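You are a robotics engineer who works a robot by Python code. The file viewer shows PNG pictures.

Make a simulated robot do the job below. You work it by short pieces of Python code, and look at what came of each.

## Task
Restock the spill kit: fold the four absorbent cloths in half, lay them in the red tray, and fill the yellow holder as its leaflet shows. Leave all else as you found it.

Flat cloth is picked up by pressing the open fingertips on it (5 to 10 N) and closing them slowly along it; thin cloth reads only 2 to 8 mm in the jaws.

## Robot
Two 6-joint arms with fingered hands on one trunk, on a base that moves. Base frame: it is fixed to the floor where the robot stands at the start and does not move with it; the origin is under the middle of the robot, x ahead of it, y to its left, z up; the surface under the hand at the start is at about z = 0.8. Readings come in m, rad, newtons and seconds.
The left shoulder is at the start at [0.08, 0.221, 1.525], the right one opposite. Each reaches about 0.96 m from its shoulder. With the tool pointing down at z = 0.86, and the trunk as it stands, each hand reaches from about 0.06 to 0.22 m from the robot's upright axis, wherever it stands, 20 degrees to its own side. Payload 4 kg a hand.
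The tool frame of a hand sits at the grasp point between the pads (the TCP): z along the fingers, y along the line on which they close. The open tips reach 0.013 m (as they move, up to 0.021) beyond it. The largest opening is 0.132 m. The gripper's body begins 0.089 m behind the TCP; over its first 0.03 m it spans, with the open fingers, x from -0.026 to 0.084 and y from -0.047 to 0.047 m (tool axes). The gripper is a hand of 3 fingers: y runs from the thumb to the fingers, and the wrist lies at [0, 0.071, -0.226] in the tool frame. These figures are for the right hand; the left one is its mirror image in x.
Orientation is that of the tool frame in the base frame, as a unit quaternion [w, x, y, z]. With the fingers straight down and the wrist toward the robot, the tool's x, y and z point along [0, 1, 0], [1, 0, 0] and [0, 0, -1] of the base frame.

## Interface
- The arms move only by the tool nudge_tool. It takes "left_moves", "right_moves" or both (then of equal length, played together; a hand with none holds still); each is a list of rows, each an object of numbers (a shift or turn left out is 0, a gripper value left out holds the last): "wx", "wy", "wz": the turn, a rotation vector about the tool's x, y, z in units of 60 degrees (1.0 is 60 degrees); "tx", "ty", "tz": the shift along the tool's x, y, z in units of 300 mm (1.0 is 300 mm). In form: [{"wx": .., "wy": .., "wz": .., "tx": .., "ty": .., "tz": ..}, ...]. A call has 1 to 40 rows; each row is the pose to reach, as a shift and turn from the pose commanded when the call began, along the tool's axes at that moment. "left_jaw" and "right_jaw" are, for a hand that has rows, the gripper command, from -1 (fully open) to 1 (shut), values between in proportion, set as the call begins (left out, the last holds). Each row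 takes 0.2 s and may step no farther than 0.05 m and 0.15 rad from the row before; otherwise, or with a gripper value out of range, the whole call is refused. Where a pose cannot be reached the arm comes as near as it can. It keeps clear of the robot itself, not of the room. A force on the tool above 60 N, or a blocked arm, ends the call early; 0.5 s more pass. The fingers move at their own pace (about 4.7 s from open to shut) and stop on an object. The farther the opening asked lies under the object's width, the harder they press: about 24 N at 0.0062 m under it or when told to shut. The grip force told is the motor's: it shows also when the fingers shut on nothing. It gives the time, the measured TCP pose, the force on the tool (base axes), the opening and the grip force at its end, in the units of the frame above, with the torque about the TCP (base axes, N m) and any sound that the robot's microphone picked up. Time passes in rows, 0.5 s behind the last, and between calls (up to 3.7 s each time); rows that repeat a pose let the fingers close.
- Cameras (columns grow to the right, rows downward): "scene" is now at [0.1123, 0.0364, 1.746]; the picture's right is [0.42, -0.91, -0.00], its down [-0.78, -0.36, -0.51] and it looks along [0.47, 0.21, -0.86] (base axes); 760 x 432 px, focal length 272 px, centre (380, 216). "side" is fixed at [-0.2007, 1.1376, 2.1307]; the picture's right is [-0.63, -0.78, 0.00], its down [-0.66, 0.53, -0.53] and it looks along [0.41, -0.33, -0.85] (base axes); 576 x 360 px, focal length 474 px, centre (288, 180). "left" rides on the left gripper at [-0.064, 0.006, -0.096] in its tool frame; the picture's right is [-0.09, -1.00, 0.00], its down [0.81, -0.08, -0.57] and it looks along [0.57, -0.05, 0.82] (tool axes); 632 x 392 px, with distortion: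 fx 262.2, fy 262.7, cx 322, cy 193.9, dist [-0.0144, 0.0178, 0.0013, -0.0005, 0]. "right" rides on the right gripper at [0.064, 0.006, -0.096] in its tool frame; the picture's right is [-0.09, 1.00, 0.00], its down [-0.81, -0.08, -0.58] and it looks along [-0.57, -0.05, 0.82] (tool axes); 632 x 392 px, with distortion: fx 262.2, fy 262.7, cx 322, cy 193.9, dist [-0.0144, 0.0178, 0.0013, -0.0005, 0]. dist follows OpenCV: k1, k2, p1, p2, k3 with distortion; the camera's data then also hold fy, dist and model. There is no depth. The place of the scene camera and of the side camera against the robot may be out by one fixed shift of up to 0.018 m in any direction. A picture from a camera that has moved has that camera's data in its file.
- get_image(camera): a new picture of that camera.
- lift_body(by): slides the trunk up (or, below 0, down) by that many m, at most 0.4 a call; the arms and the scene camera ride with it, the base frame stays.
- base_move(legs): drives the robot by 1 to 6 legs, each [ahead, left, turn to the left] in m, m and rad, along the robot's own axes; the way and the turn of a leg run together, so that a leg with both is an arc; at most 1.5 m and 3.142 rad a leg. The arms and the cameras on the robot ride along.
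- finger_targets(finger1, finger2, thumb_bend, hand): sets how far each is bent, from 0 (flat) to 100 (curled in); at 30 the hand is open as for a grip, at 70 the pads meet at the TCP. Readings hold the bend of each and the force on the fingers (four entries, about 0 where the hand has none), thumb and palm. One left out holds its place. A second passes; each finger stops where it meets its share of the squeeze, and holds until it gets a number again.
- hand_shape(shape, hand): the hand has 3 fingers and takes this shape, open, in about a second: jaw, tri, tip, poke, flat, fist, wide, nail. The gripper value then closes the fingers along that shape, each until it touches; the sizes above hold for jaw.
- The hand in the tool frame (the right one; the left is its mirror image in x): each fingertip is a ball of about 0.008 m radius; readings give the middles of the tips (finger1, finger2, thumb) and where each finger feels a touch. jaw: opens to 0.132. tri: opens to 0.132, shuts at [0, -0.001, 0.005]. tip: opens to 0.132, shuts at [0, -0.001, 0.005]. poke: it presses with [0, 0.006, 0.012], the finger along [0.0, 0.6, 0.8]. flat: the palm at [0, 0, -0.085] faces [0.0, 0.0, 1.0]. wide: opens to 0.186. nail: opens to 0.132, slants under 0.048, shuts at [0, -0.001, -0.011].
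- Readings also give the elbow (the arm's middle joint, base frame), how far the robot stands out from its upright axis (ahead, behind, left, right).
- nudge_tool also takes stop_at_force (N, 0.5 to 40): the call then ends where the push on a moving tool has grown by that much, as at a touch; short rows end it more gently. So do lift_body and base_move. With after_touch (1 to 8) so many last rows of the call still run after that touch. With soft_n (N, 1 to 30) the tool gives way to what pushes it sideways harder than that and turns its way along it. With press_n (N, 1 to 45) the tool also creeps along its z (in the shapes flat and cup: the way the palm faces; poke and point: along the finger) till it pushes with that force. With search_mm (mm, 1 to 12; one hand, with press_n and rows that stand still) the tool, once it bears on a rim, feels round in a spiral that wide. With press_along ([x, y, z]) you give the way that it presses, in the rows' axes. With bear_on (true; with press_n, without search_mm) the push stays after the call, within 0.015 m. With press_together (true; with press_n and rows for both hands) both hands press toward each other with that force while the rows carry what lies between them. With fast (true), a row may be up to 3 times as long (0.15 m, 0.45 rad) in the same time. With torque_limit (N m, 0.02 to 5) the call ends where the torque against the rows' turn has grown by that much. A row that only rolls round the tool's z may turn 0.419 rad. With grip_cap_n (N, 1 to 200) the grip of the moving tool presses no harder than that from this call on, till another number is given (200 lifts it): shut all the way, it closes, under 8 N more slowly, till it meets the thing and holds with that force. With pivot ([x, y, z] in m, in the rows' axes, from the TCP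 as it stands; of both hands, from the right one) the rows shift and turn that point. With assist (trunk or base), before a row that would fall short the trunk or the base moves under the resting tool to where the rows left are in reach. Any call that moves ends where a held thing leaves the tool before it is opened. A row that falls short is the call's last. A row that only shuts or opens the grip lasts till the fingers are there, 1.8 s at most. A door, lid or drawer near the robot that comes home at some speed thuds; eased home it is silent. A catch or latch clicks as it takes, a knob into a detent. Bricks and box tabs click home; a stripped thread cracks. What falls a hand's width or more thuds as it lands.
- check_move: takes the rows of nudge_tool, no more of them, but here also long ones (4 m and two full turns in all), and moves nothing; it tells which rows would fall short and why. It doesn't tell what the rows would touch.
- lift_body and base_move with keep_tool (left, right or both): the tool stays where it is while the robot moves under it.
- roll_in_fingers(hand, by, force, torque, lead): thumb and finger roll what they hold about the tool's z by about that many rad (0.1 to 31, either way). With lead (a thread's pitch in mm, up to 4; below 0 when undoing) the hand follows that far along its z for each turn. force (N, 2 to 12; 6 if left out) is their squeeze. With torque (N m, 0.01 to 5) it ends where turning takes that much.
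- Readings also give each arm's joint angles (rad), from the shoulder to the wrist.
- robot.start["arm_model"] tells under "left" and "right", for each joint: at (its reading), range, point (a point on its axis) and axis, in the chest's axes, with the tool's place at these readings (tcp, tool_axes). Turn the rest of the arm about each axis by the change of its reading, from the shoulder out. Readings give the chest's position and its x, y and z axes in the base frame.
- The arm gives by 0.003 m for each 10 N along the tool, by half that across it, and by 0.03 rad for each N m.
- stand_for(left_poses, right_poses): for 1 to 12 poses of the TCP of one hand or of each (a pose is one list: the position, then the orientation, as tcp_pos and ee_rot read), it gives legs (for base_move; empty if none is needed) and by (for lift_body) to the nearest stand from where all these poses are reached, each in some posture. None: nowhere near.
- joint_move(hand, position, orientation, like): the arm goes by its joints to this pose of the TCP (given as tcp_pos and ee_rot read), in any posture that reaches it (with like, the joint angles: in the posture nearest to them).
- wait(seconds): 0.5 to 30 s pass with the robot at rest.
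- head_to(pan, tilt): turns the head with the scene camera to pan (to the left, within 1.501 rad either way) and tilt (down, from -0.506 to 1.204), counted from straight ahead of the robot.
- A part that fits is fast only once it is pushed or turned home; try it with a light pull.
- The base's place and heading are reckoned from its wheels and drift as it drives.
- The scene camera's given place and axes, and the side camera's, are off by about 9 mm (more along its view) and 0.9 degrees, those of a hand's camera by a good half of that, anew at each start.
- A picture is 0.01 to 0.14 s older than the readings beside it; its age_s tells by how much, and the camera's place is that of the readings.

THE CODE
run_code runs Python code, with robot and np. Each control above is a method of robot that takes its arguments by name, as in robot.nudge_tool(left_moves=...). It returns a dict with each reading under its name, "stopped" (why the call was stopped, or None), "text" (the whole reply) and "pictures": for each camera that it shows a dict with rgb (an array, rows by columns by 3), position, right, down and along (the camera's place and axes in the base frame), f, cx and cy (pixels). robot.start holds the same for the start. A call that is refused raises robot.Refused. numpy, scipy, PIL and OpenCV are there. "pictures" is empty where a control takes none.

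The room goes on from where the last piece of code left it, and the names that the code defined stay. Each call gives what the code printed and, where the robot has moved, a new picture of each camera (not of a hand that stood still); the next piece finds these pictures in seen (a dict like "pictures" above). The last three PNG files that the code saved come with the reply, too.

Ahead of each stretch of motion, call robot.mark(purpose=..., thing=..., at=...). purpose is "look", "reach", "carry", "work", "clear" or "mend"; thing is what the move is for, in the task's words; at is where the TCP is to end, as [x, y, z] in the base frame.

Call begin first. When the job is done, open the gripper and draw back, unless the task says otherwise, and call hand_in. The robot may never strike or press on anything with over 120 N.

Request:
begin()

```text
The code runs in /workdir/runs/start0.
t: 0.0
left_tcp_pos: [0.7283, 0.2218, 0.994]
left_ee_rot: [0.175, 0.685, 0.685, 0.175]
left_ft_force: [0.0, 0.0, 0.0]
left_ft_torque: [0.0, 0.0, 0.0]
left_opening: 0.132
left_gripper_force: 0.1
left_shape: jaw
left_bend: [30.0, 30.0, 30.0]
left_finger forces: [0.0, 0.0, 0.0, 0.0, 0.1, 0.1]
left_fingertips: [[-0.0122, 0.074, 0.0048], [0.0121, 0.0745, 0.0049], [0.0002, -0.075, 0.0041]]
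left_joint angles: [0.0, 0.641, 0.0, 0.988, 0.0, -1.824, 0.0]
left_elbow: [0.335, 0.221, 1.247]
right_tcp_pos: [0.5634, 0.0716, 0.9651]
right_ee_rot: [0.0, 0.707, 0.707, 0.0]
right_ft_force: [0.0, 0.0, 0.0]
right_ft_torque: [0.0, 0.0, 0.0]
right_opening: 0.132
right_gripper_force: 0.1
right_shape: jaw
right_bend: [30.0, 30.0, 30.0]
right_finger forces: [0.1, 0.1, 0.0, 0.0, 0.0, 0.0]
right_fingertips: [[0.0128, 0.0745, 0.005], [-0.0119, 0.0746, 0.005], [-0.0004, -0.0747, 0.0048]]
right_joint angles: [-0.487, 0.78, 0.0, 0.628, 0.34, -2.021, 0.539]
right_elbow: [0.337, -0.085, 1.285]
trunk travel left (down, up): [-0.777, 0.063]
robot x, y, heading: [0.0001, -0.0008, 0.002]
stands out: [0.81, 0.29, 0.29, 0.32]
chest position: [0.0054, 0.0013, 1.5248]
chest axes: [[1.0, 0.0, -0.0035], [0.0, 1.0, -0.0008], [0.0035, 0.0008, 1.0]]
head pan, tilt: [0.431, 1.03]
at 0 s; pictures: scene, right, left, side
```

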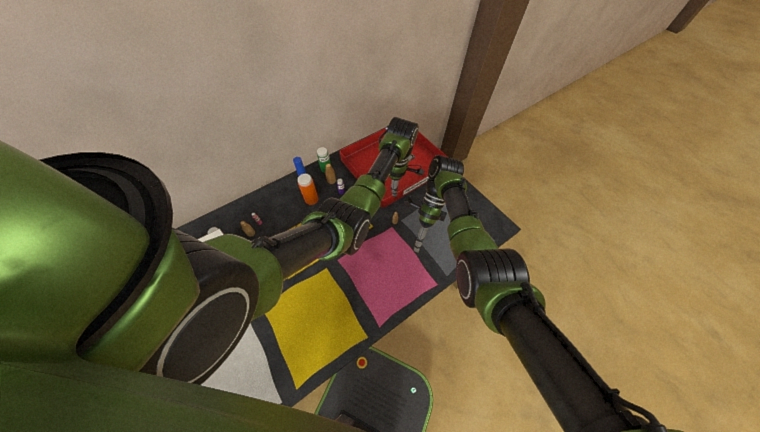

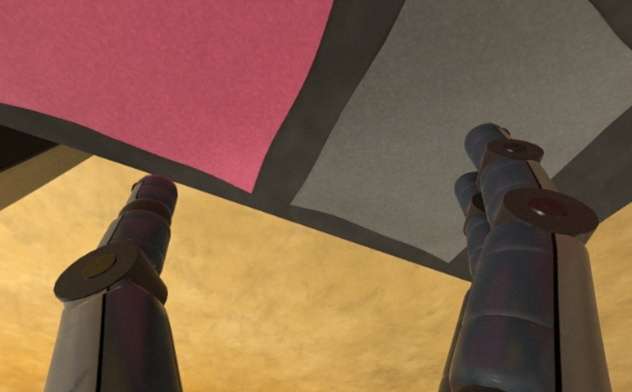

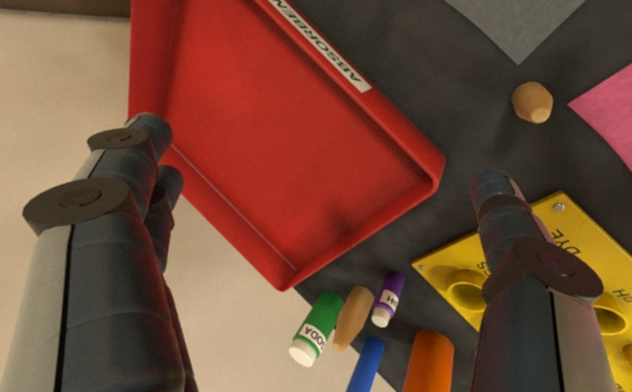

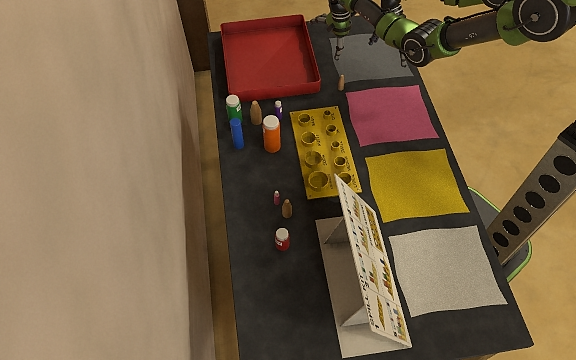

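```python
import numpy as np, cv2
from PIL import Image
print(robot.start.keys())
P=robot.start['pictures']
for k,v in P.items():
    print(k,{a:(b if a!='rgb' else b.shape) for a,b in v.items()})
print(robot.start['arm_model'])
def save(img,name,s=1,box=None):
    im=Image.fromarray(img)
    if box: im=im.crop(box)
    im=im.resize((int(im.width*s),int(im.height*s)),Image.LANCZOS)
    im.save(name)
save(P['side']['rgb'],'a.png',4,(190,0,550,360))
save(P['scene']['rgb'],'b.png',4,(160,100,540,420))
```

```text
dict_keys(['stopped', 'text', 't', 'left_tcp_pos', 'left_ee_rot', 'left_ft_force', 'left_ft_torque', 'left_opening', 'left_gripper_force', 'left_shape', 'left_bend', 'left_finger forces', 'left_fingertips', 'left_joint angles', 'left_elbow', 'right_tcp_pos', 'right_ee_rot', 'right_ft_force', 'right_ft_torque', 'right_opening', 'right_gripper_force', 'right_shape', 'right_bend', 'right_finger forces', 'right_fingertips', 'right_joint angles', 'right_elbow', 'trunk travel left (down, up)', 'robot x, y, heading', 'stands out', 'chest position', 'chest axes', 'head pan, tilt', 'pictures', 'arm_model'])
scene {'position': array([0.1123, 0.0364, 1.746 ]), 'right': array([ 4.179e-01, -9.085e-01, -7.000e-04]), 'down': array([-0.7803, -0.3585, -0.5125]), 'along': array([ 0.4653,  0.2147, -0.8587]), 'f': 272.0, 'cx': 380.0, 'cy': 216.0, 'age_s': 0.08, 'rgb': (432, 760, 3)}
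right {'position': array([0.5692, 0.1357, 1.0613]), 'right': array([ 9.957e-01, -9.250e-02, -9.000e-04]), 'down': array([-0.0751, -0.8144,  0.5753]), 'along': array([-0.054 , -0.5728, -0.818 ]), 'f': 262.2, 'cx': 322.0, 'cy': 193.9, 'fy': 262.7, 'dist': array([-0.0144,  0.0178,  0.0013, -0.0005,  0.    ]), 'model': 'radial', 'age_s': 0.086, 'rgb': (392, 632, 3)}
left {'position': array([0.6877, 0.1581, 1.0805]), 'right': array([-0.8747, -0.0941, -0.4754]), 'down': array([-0.3423,  0.8143,  0.4687]), 'along': array([ 0.343 ,  0.5727, -0.7445]), 'f': 262.2, 'cx': 322.0, 'cy': 193.9, 'fy': 262.7, 'dist': array([-0.0144,  0.0178,  0.0013, -0.0005,  0.    ]), 'model': 'radial', 'age_s': 0.098, 'rgb': (392, 632, 3)}
side {'position': array([-0.2007,  1.1376,  2.1307]), 'right': array([-0.6252, -0.7805,  0.    ]), 'down': array([-0.6635,  0.5315, -0.5266]), 'along': array([ 0.411 , -0.3292, -0.8501]), 'f': 473.5, 'cx': 288.0, 'cy': 180.0, 'age_s': 0.076, 'rgb': (360, 576, 3)}
{'left': {'at': [0.00017, 0.64054, 0.0, 0.98768, -0.00017, -1.82422, 0.00035], 'range': [[-1.8675, 1.8675], [-1.15192, 2.16421], [0.0, 0.0], [0.03491, 2.56563], [-2.86234, 2.86234], [-2.00713, 2.00713], [-3.00197, 3.00197]], 'point': [[0.0742, 0.2195, 0.1042], [0.0746, 0.2195, 0.0006], [0.1421, 0.2196, -0.0894], [0.3301, 0.2198, -0.2765], [0.4417, 0.2199, -0.3077], [0.6738, 0.2199, -0.2935], [0.6604, 0.2199, -0.3622]], 'axis': [[-0.0035, -0.0008, 1.0], [0.0001, -1.0, -0.0008], [0.0, 0.0, 0.0], [0.0001, -1.0, -0.0008], [-0.9981, -0.0001, -0.0609], [0.0001, -1.0, -0.001], [0.1912, -0.0009, 0.9815]], 'slides': [False, False, False, False, False, False, False], 'tcp': [0.7212, 0.2201, -0.5251], 'tool_axes': [[-0.0005, 1.0, 0.001], [0.8748, -0.0001, 0.4844], [0.4844, 0.0012, -0.8748]]}, 'right': {'at': [-0.4873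, 0.78086, 0.0, 0.62919, 0.34034, -2.02127, 0.53966], 'range': [[-1.8675, 1.8675], [-1.15192, 2.16421], [0.0, 0.0], [0.03491, 2.56563], [-2.86234, 2.86234], [-2.00713, 2.00713], [-3.00197, 3.00197]], 'point': [[0.0742, -0.2222, 0.1038], [0.0746, -0.2221, 0.0002], [0.1449, -0.185, -0.0794], [0.3325, -0.0857, -0.2384], [0.4228, -0.0379, -0.293], [0.6258, 0.0696, -0.3294], [0.5811, 0.0697, -0.3834]], 'axis': [[0.0035, 0.0008, -1.0], [0.4682, -0.8836, 0.0009], [0.0, 0.0, 0.0], [0.4682, -0.8836, 0.0009], [0.8728, 0.4623, -0.1566], [0.3953, -0.8577, -0.3288], [-0.6377, 0.0014, -0.7703]], 'slides': [False, False, False, False, False, False, False], 'tcp': [0.5566, 0.0699, -0.5555], 'tool_axes': [[0.0006, 1.0, 0.0014], [1.0, -0.0006, 0.0066], [0.0066, 0.0014, -1.0]]}}
at 0 s; pictures: a.png, b.png
```

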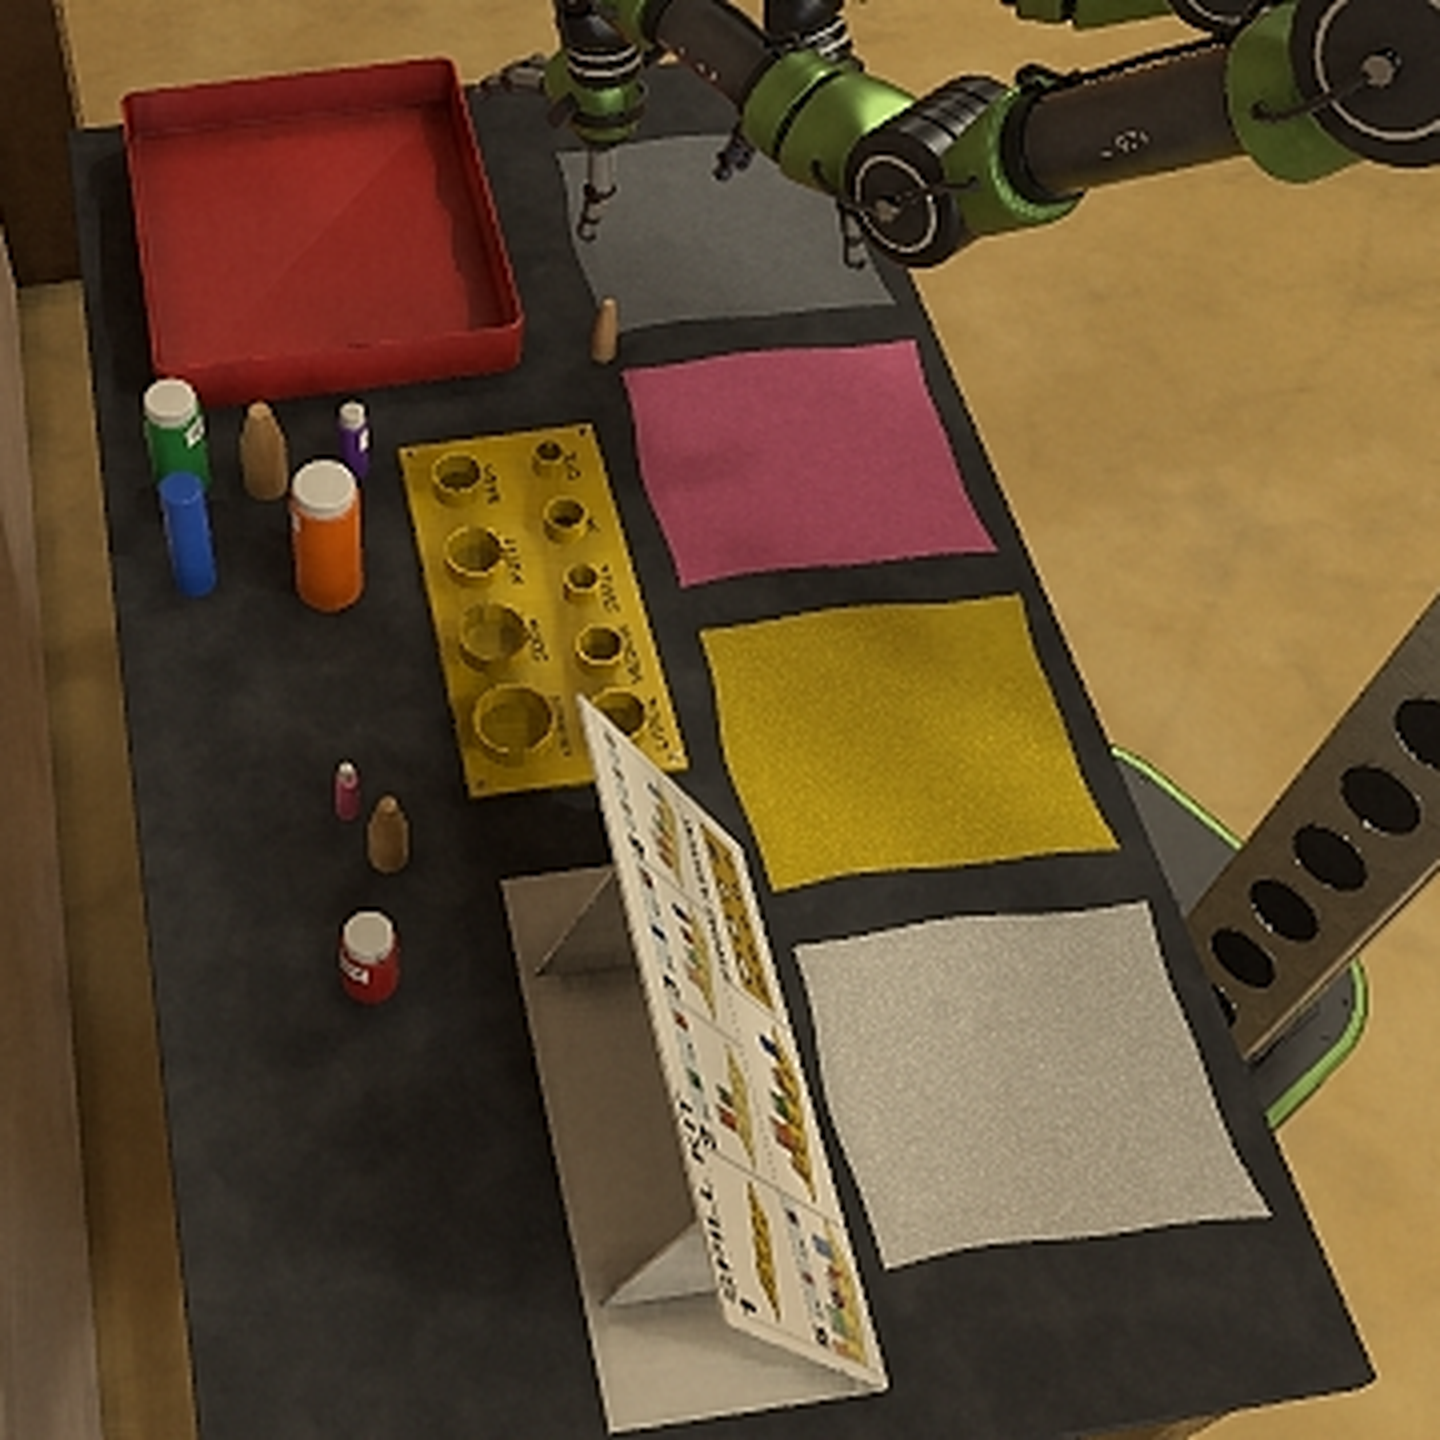

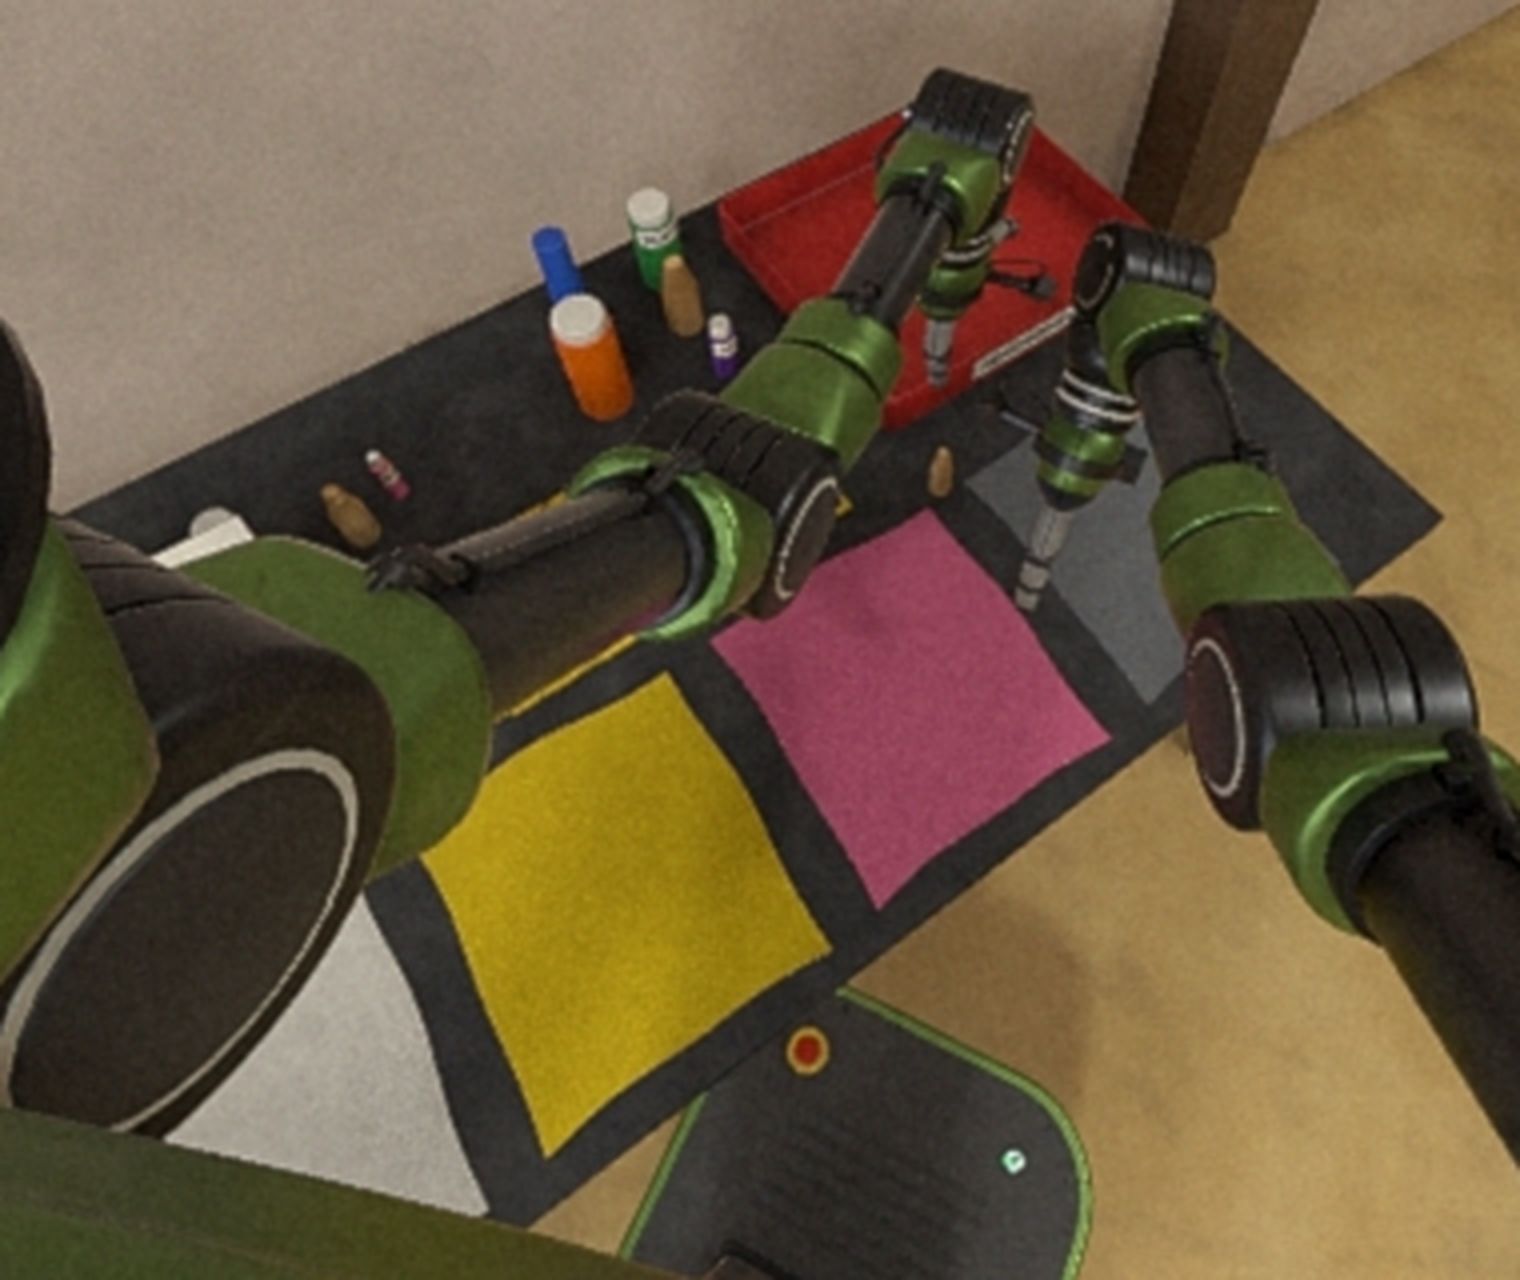

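```python
from scipy.spatial.transform import Rotation as R
np.set_printoptions(precision=4,suppress=True,linewidth=150)
def camR(c): return np.stack([c['right'],c['down'],c['along']],1)
def camK(c): return np.array([[c['f'],0,c['cx']],[0,c.get('fy',c['f']),c['cy']],[0,0,1.]])
def ray(c,u,v):
    if 'dist' in c:
        p=cv2.undistortPoints(np.array([[[u,v]]],float),camK(c),np.array(c['dist']))[0,0]
    else: p=[(u-c['cx'])/c['f'],(v-c['cy'])/c['f']]
    d=camR(c)@np.array([p[0],p[1],1.]); return d/np.linalg.norm(d)
def bp(c,u,v,z=0.8):
    d=ray(c,u,v); o=np.array(c['position']); return o+d*(z-o[2])/d[2]
def proj(c,X):
    X=np.atleast_2d(np.array(X,float)); Y=(X-c['position'])@np.linalg.inv(camR(c)).T
    p,_=cv2.projectPoints(Y,np.zeros(3),np.zeros(3),camK(c),np.array(c.get('dist',np.zeros(5))))
    return p[:,0]
def tri(obs):
    A=np.zeros((3,3));b=np.zeros(3)
    for c,u,v in obs:
        d=ray(c,u,v);M=np.eye(3)-np.outer(d,d);A+=M;b+=M@c['position']
    X=np.linalg.solve(A,b)
    return X,[np.round(proj(c,X)[0]-[u,v],1) for c,u,v in obs]
S=P['side'];C=P['scene']
s=lambda u,v:(S,190+u/4,v/4)
c=lambda u,v:(C,160+u/4,100+v/4)
for n,a,b in [('pink far right',s(623,372),c(930,508)),('pink near right',s(915,341),c(1112,738)),('pink near left',s(997,549),c(880,909)),('pink far left',s(683,586),c(712,638)),
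 ('yel fr',s(699,631),c(667,672)),('yel nr',s(1021,595),c(833,949)),('yel nl',s(1119,848),c(548,1160)),('white nr',s(1148,902),c(488,1214)),('grey fl',s(618,331),c(968,484)),('grey nl',s(895,303),c(1150,705)),
 ('orange top',s(325,484),c(580,316)),('green top',s(170,398),c(649,205)),('blue top',s(181,487),c(550,239)),('purple top',s(351,411),c(720,321)),('pinkb top',s(346,767),c(373,456))]:
    print(n,*tri([a,b]))
for n,a in [('table nl',s(1376,1378)),('table fr',s(70,130)),('table nr',c(1443,517)),('table near',c(530,1222)),('table far',s(200,1440))]:
    print(n,bp(*a))
```

```text
pink far right [0.6083 0.2092 0.7899] [array([0.5, 0.7]), array([ 0.2, -0.8])]
pink near right [ 0.4609 -0.0298  0.7948] [array([0.7, 0.7]), array([ 0.2, -1.1])]
pink near left [0.2455 0.0976 0.799 ] [array([0.9, 0.6]), array([ 0.2, -1.2])]
pink far left [0.3927 0.3377 0.7948] [array([0.3, 0.3]), array([ 0.1, -0.3])]
yel fr [0.3481 0.3594 0.7946] [array([0.6, 0.5]), array([ 0.2, -0.7])]
yel nr [0.2009 0.1189 0.799 ] [array([0.5, 0.3]), array([ 0.1, -0.7])]
yel nl [-0.0137  0.2464  0.8007] [array([0.8, 0.4]), array([ 0.3, -1.1])]
white nr [-0.059   0.2668  0.8021] [array([0.8, 0.4]), array([ 0.3, -1.1])]
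grey fl [0.6448 0.1838 0.7982] [array([0.4, 0.6]), array([ 0.2, -0.7])]
grey nl [ 0.5056 -0.0513  0.794 ] [array([0.9, 1. ]), array([ 0.3, -1.4])]
orange top [0.5898 0.5725 0.9246] [array([0.4, 0.5]), array([ 0.2, -0.5])]
green top [0.7644 0.606  0.8967] [array([0.4, 0.7]), array([ 0.2, -0.7])]
blue top [0.6677 0.6614 0.9141] [array([0.4, 0.6]), array([ 0.2, -0.5])]
purple top [0.6788 0.4774 0.8651] [array([0.4, 0.6]), array([ 0.2, -0.5])]
pinkb top [0.4002 0.7006 0.8609] [array([0.4, 0.4]), array([ 0.1, -0.4])]
table nl [-0.3866  0.4291  0.8   ]
table fr [1.2035 0.4353 0.8   ]
table nr [ 0.801  -0.2556  0.8   ]
table near [-0.0533  0.2366  0.8   ]
table far [0.0808 1.0767 0.8   ]
at 0 s; pictures: none, as the robot has not moved
```

```python
TH=np.radians(60)
A_=np.array([np.cos(TH),np.sin(TH),0]);L_=np.array([-np.sin(TH),np.cos(TH),0]);Z_=np.array([0,0,1.])
RT=np.stack([A_,L_,Z_],1)
def T(a,l,z): return RT@np.array([a,l,z])
def toT(X): return np.array(X)@RT
def topview(c,a0,a1,l0,l1,res=0.001,z=0.8,grid=0.05):
    aa=np.arange(a1,a0,-res);ll=np.arange(l1,l0,-res)
    LL,AA=np.meshgrid(ll,aa)
    X=np.stack([AA,LL,np.full_like(AA,z)],-1).reshape(-1,3)@RT.T
    Y=(X-c['position'])@np.linalg.inv(camR(c)).T
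    x=Y[:,0]/Y[:,2];y=Y[:,1]/Y[:,2]
    if 'dist' in c:
        k1,k2,p1,p2,k3=c['dist'];r2=x*x+y*y;f=1+k1*r2+k2*r2*r2
        x,y=x*f+2*p1*x*y+p2*(r2+2*x*x),y*f+p1*(r2+2*y*y)+2*p2*x*y
    u=x*c['f']+c['cx'];v=y*c.get('fy',c['f'])+c['cy'];u[Y[:,2]<0.01]=-10
    im=cv2.remap(c['rgb'],u.reshape(AA.shape).astype('f4'),v.reshape(AA.shape).astype('f4'),cv2.INTER_CUBIC)
    if grid:
        ov=im.copy()
        for a in np.arange(np.ceil(a0/grid)*grid,a1,grid):
            r=int(round((a1-a)/res));cv2.line(ov,(0,r),(im.shape[1],r),(0,255,255),1)
        for l in np.arange(np.ceil(l0/grid)*grid,l1,grid):
            r=int(round((l1-l)/res));cv2.line(ov,(r,0),(r,im.shape[0]),(0,255,255),1)
        im=cv2.addWeighted(im,0.75,ov,0.25,0)
        for a in np.arange(np.ceil(a0/grid)*grid,a1,grid):
            r=int(round((a1-a)/res));cv2.putText(im,'%.2f'%a,(2,r-2),0,0.4,(0,255,255),1)
        for l in np.arange(np.ceil(l0/grid)*grid,l1,grid):
            r=int(round((l1-l)/res));cv2.putText(im,'%.2f'%l,(r+2,12),0,0.4,(0,255,255),1)
    return im
save(topview(S,0.1,1.05,-0.9,0.62,grid=0.1),'a.png')
pts=np.array([[725,1320],[578,692],[742,850],[886,1390]],'f4')/4+[190,0]
H=cv2.getPerspectiveTransform(np.array([[50,50],[1250,50],[1250,850],[50,850]],'f4'),pts.astype('f4'))
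save(cv2.warpPerspective(S['rgb'],H,(1300,900),flags=cv2.INTER_CUBIC|cv2.WARP_INVERSE_MAP),'b.png')
for p in [s(886,1390),s(610,1432),s(502,882)]: print(toT(bp(*p)))
save(P['left']['rgb'],'c.png',2.5)
```

```text
[0.51   0.5066 0.8   ]
[0.7007 0.5049 0.8   ]
[0.6975 0.0887 0.8   ]
at 0 s; pictures: a.png, b.png, c.png
```

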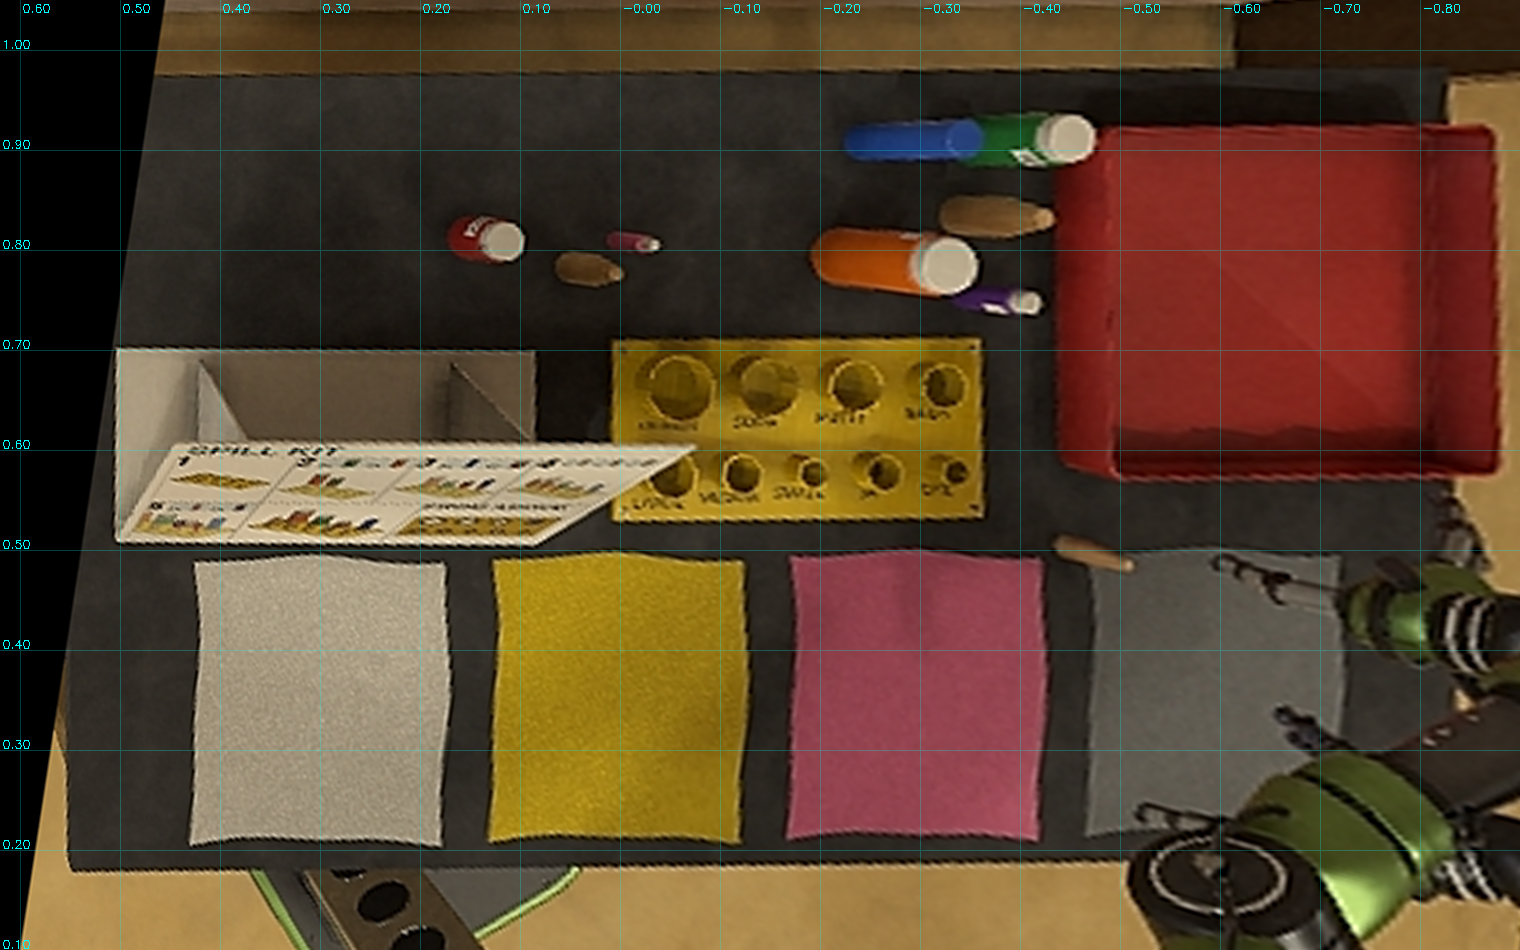

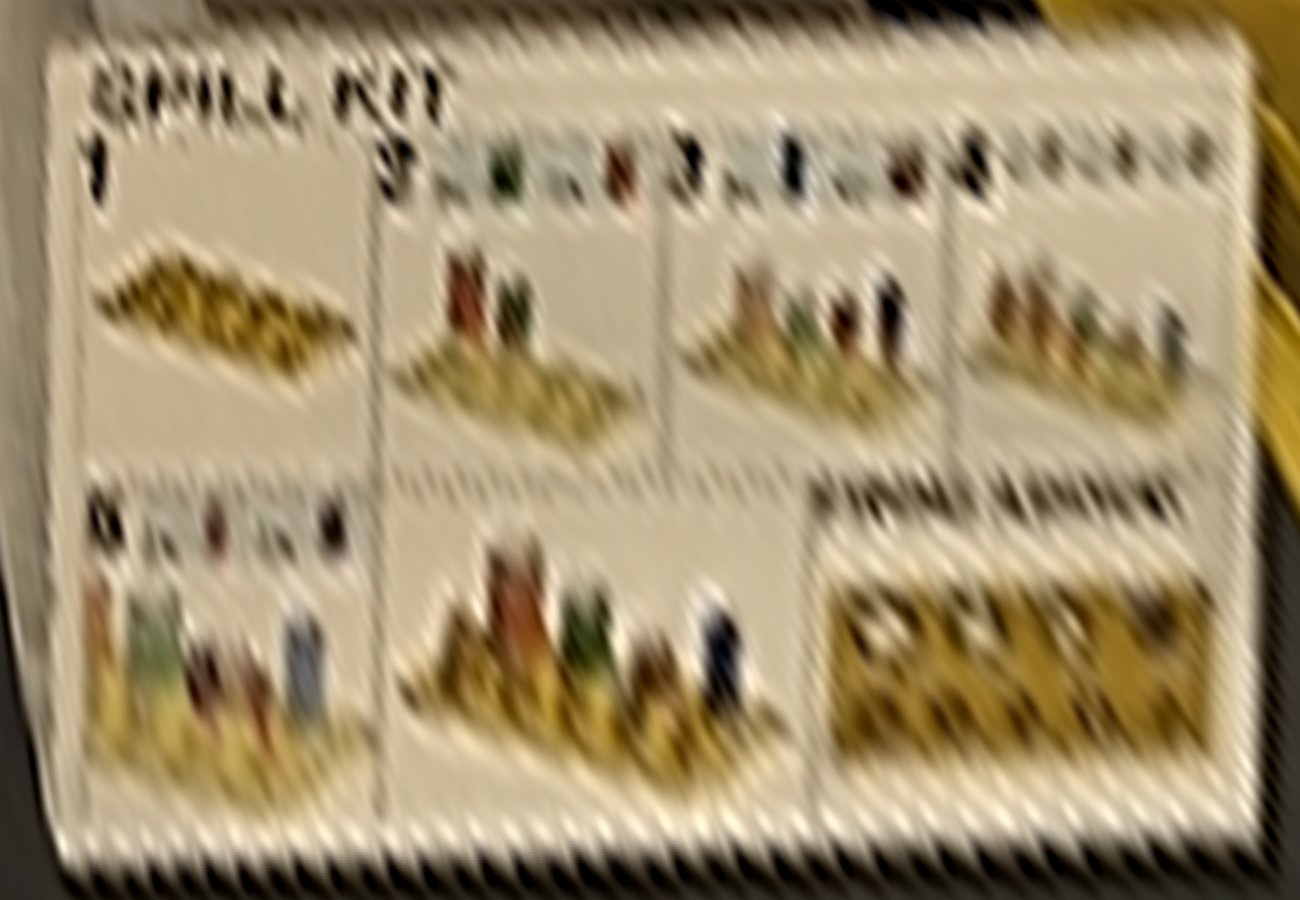

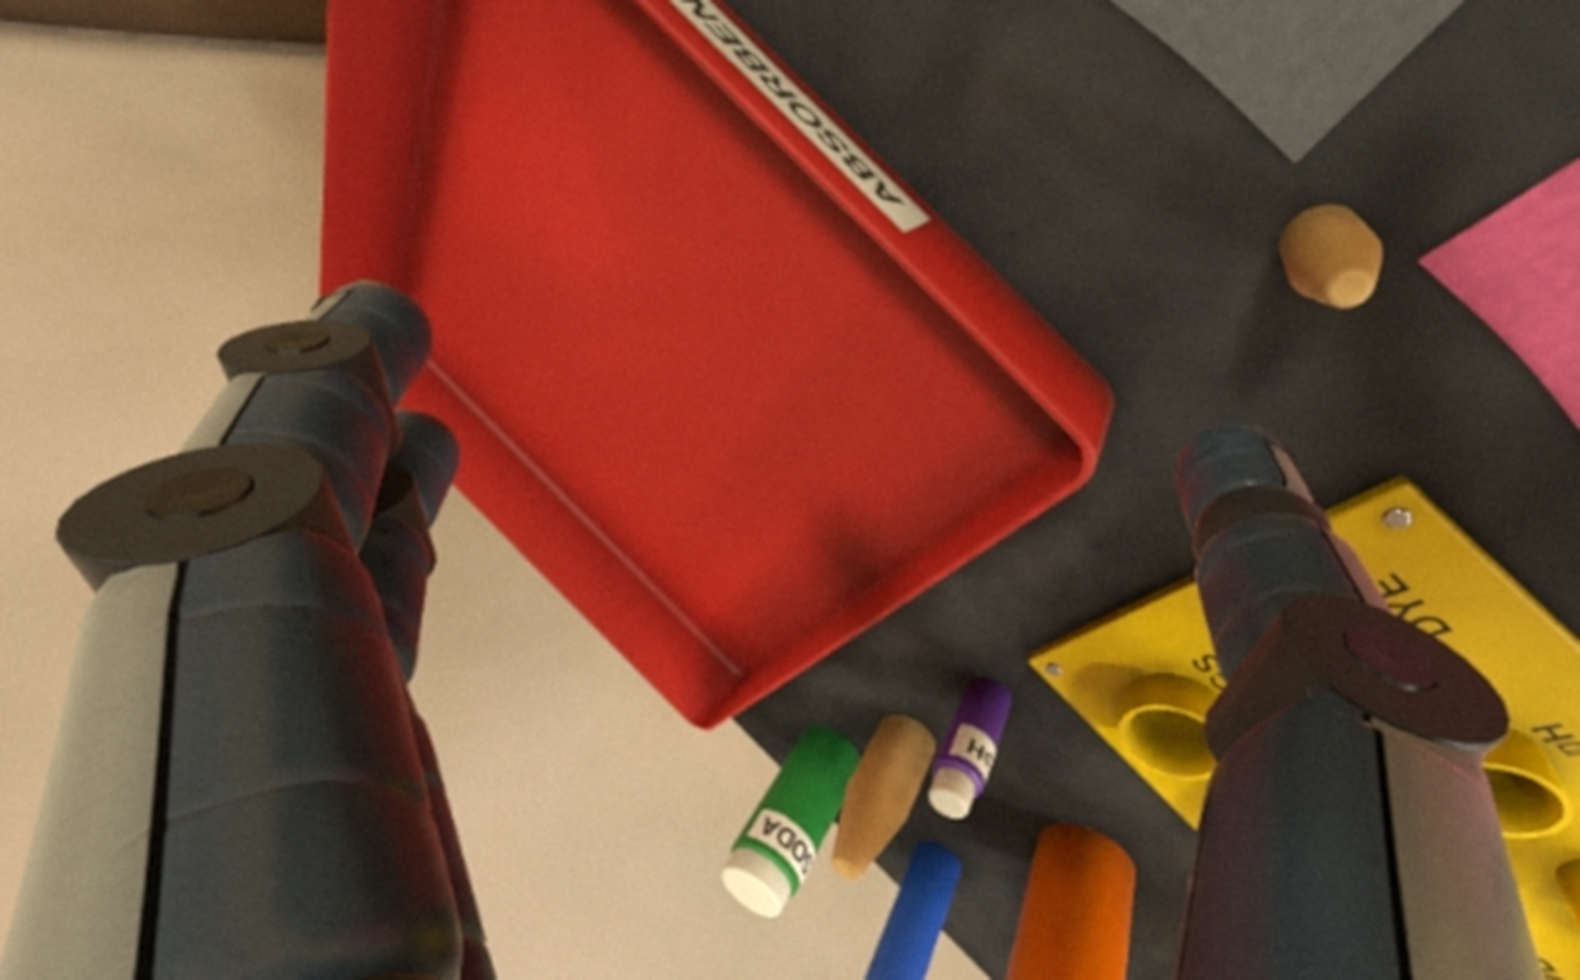

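```python
from scipy.optimize import least_squares
AM=robot.start['arm_model']
IDX=[0,1,3,4,5,6]
def rod(ax,t):
    x,y,z=ax;K=np.array([[0,-z,y],[z,0,-x],[-y,x,0]]);return np.eye(3)+np.sin(t)*K+(1-np.cos(t))*K@K
for h in AM:
    m=AM[h];m['ax']=[np.array(a)/(np.linalg.norm(a) or 1) for a in m['axis']];m['pt']=[np.array(p) for p in m['point']]
    m['R0']=R.from_matrix(np.array(m['tool_axes']).T).as_matrix()
    m['lo']=np.array([m['range'][i][0] for i in IDX]);m['hi']=np.array([m['range'][i][1] for i in IDX])
def fk(h,q6,full=False):
    m=AM[h];Rm=np.eye(3);t=np.zeros(3);pts=[];axs=[]
    for k,i in enumerate(IDX):
        pts.append(Rm@m['pt'][i]+t);axs.append(Rm@m['ax'][i])
        Ri=rod(m['ax'][i],q6[k]-m['at'][i]);ti=m['pt'][i]-Ri@m['pt'][i]
        t=Rm@ti+t;Rm=Rm@Ri
    p=Rm@np.array(m['tcp'])+t;Rt=Rm@m['R0']
    return (p,Rt,np.array(pts),np.array(axs)) if full else (p,Rt)
def ik(h,p,Rt,q0,it=40,lim=True):
    q=np.array(q0,float);m=AM[h]
    for _ in range(it):
        pp,RR,pts,axs=fk(h,q,True)
        e=np.r_[p-pp,0.3*R.from_matrix(Rt@RR.T).as_rotvec()]
        if np.linalg.norm(e)<1e-4:break
        J=np.r_[np.cross(axs,pp-pts).T,0.3*axs.T]
        dq=np.linalg.solve(J.T@J+1e-4*np.eye(6),J.T@e);n=np.abs(dq).max()
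        q=q+dq*min(1,0.4/n)
        if lim:q=np.clip(q,m['lo'],m['hi'])
    return q,np.linalg.norm(e)
def margin(h,q): return np.minimum(q-AM[h]['lo'],AM[h]['hi']-q)
for h in AM:
    p,Rt,pts,axs=fk(h,np.zeros(6),True);print(h,'zero',p,'\n',Rt,'\n',pts,'\n',axs)
    print('last axis in tool',Rt.T@axs[-1],'wrist',Rt.T@(pts[4]-p), Rt.T@(pts[5]-p))
# tool orientation: down, y (thumb->fingers) pointing at yaw from ahead; lean about y/x
def down(yaw,lean=0,leandir=0):
    y=np.array([np.cos(yaw),np.sin(yaw),0]);z=np.array([0,0,-1.]);M=np.stack([np.cross(y,z),y,z],1)
    # lean: fingers point toward leandir by angle lean
    ax=np.array([np.sin(leandir),-np.cos(leandir),0])
    return rod(ax,lean)@M
print(down(0),down(0,0.5,0))
```

```text
left zero [ 0.1687  0.2203 -0.9344] 
 [[ 0.0001  0.7637  0.6455]
 [ 1.     -0.0005  0.0005]
 [ 0.0008  0.6455 -0.7637]] 
 [[ 0.0742  0.2195  0.1042]
 [ 0.0746  0.2195  0.0006]
 [ 0.1139  0.2199 -0.3743]
 [ 0.0763  0.22   -0.4839]
 [ 0.0772  0.2202 -0.7164]
 [ 0.0774  0.2202 -0.7864]] 
 [[-0.0035 -0.0008  1.    ]
 [-0.0001 -1.     -0.0008]
 [-0.0001 -1.     -0.0008]
 [-0.0035 -0.0008  1.    ]
 [-0.0001 -1.     -0.0008]
 [-0.0036 -0.0007  1.    ]]
last axis in tool [ 0.      0.6428 -0.7661] wrist [ 0.0001  0.0707 -0.2256] [ 0.      0.0257 -0.172 ]
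right zero [ 0.1689 -0.2214 -0.9348] 
 [[-0.0001  0.7637  0.6455]
 [ 1.     -0.0005  0.0007]
 [ 0.0009  0.6455 -0.7637]] 
 [[ 0.0742 -0.2222  0.1038]
 [ 0.0746 -0.2221  0.0002]
 [ 0.1139 -0.2218 -0.3746]
 [ 0.0764 -0.2217 -0.4842]
 [ 0.0772 -0.2215 -0.7168]
 [ 0.0775 -0.2215 -0.7869]] 
 [[ 0.0035  0.0008 -1.    ]
 [-0.     -1.     -0.0008]
 [-0.     -1.     -0.0008]
 [ 0.0035  0.0008 -1.    ]
 [ 0.     -1.     -0.0008]
 [ 0.0036  0.0008 -1.    ]]
last axis in tool [-0.0001 -0.6428  0.7661] wrist [ 0.0001  0.0707 -0.2256] [ 0.0001  0.0256 -0.1719]
[[ 0.  1.  0.]
 [ 1.  0.  0.]
 [ 0.  0. -1.]] [[ 0.      0.8776  0.4794]
 [ 1.      0.      0.    ]
 [ 0.      0.4794 -0.8776]]
at 0 s; pictures: none, as the robot has not moved
```

```python
save(P['scene']['rgb'],'a.png',6,(290,220,540,432))
save(P['side']['rgb'],'b.png',5,(400,0,576,360))
save(P['right']['rgb'],'c.png',2.5)
for z in [0.15,0.25,0.35]:
    print(z,[bp(*p,z)[:2] for p in [c(840,992),c(1000,1075),c(1085,1150),c(1075,1280),c(700,1100),c(625,1255),s(1115,748),s(1240,850),s(1360,975),s(1355,1040),s(1270,1125)]])
```

```text
0.15 [array([0.215 , 0.1432]), array([ 0.2142, -0.0845]), array([ 0.1826, -0.2101]), array([ 0.0545, -0.2422]), array([0.0297, 0.2506]), array([-0.1469,  0.2529]), array([ 0.1746, -0.2922]), array([-0.0095, -0.2976]), array([-0.1961, -0.2744]), array([-0.2407, -0.2044]), array([-0.2433, -0.0503])]
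0.25 [array([0.2086, 0.1365]), array([ 0.2078, -0.0769]), array([ 0.1782, -0.1946]), array([ 0.0581, -0.2247]), array([0.0348, 0.2372]), array([-0.1307,  0.2393]), array([ 0.1556, -0.22  ]), array([-0.0192, -0.2252]), array([-0.1963, -0.2031]), array([-0.2387, -0.1366]), array([-0.2411,  0.0097])]
0.35 [array([0.2021, 0.1298]), array([ 0.2014, -0.0693]), array([ 0.1738, -0.1792]), array([ 0.0617, -0.2073]), array([0.04  , 0.2238]), array([-0.1144,  0.2258]), array([ 0.1367, -0.1478]), array([-0.0288, -0.1527]), array([-0.1966, -0.1318]), array([-0.2367, -0.0689]), array([-0.239 ,  0.0697])]
at 0 s; pictures: a.png, b.png, c.png
```

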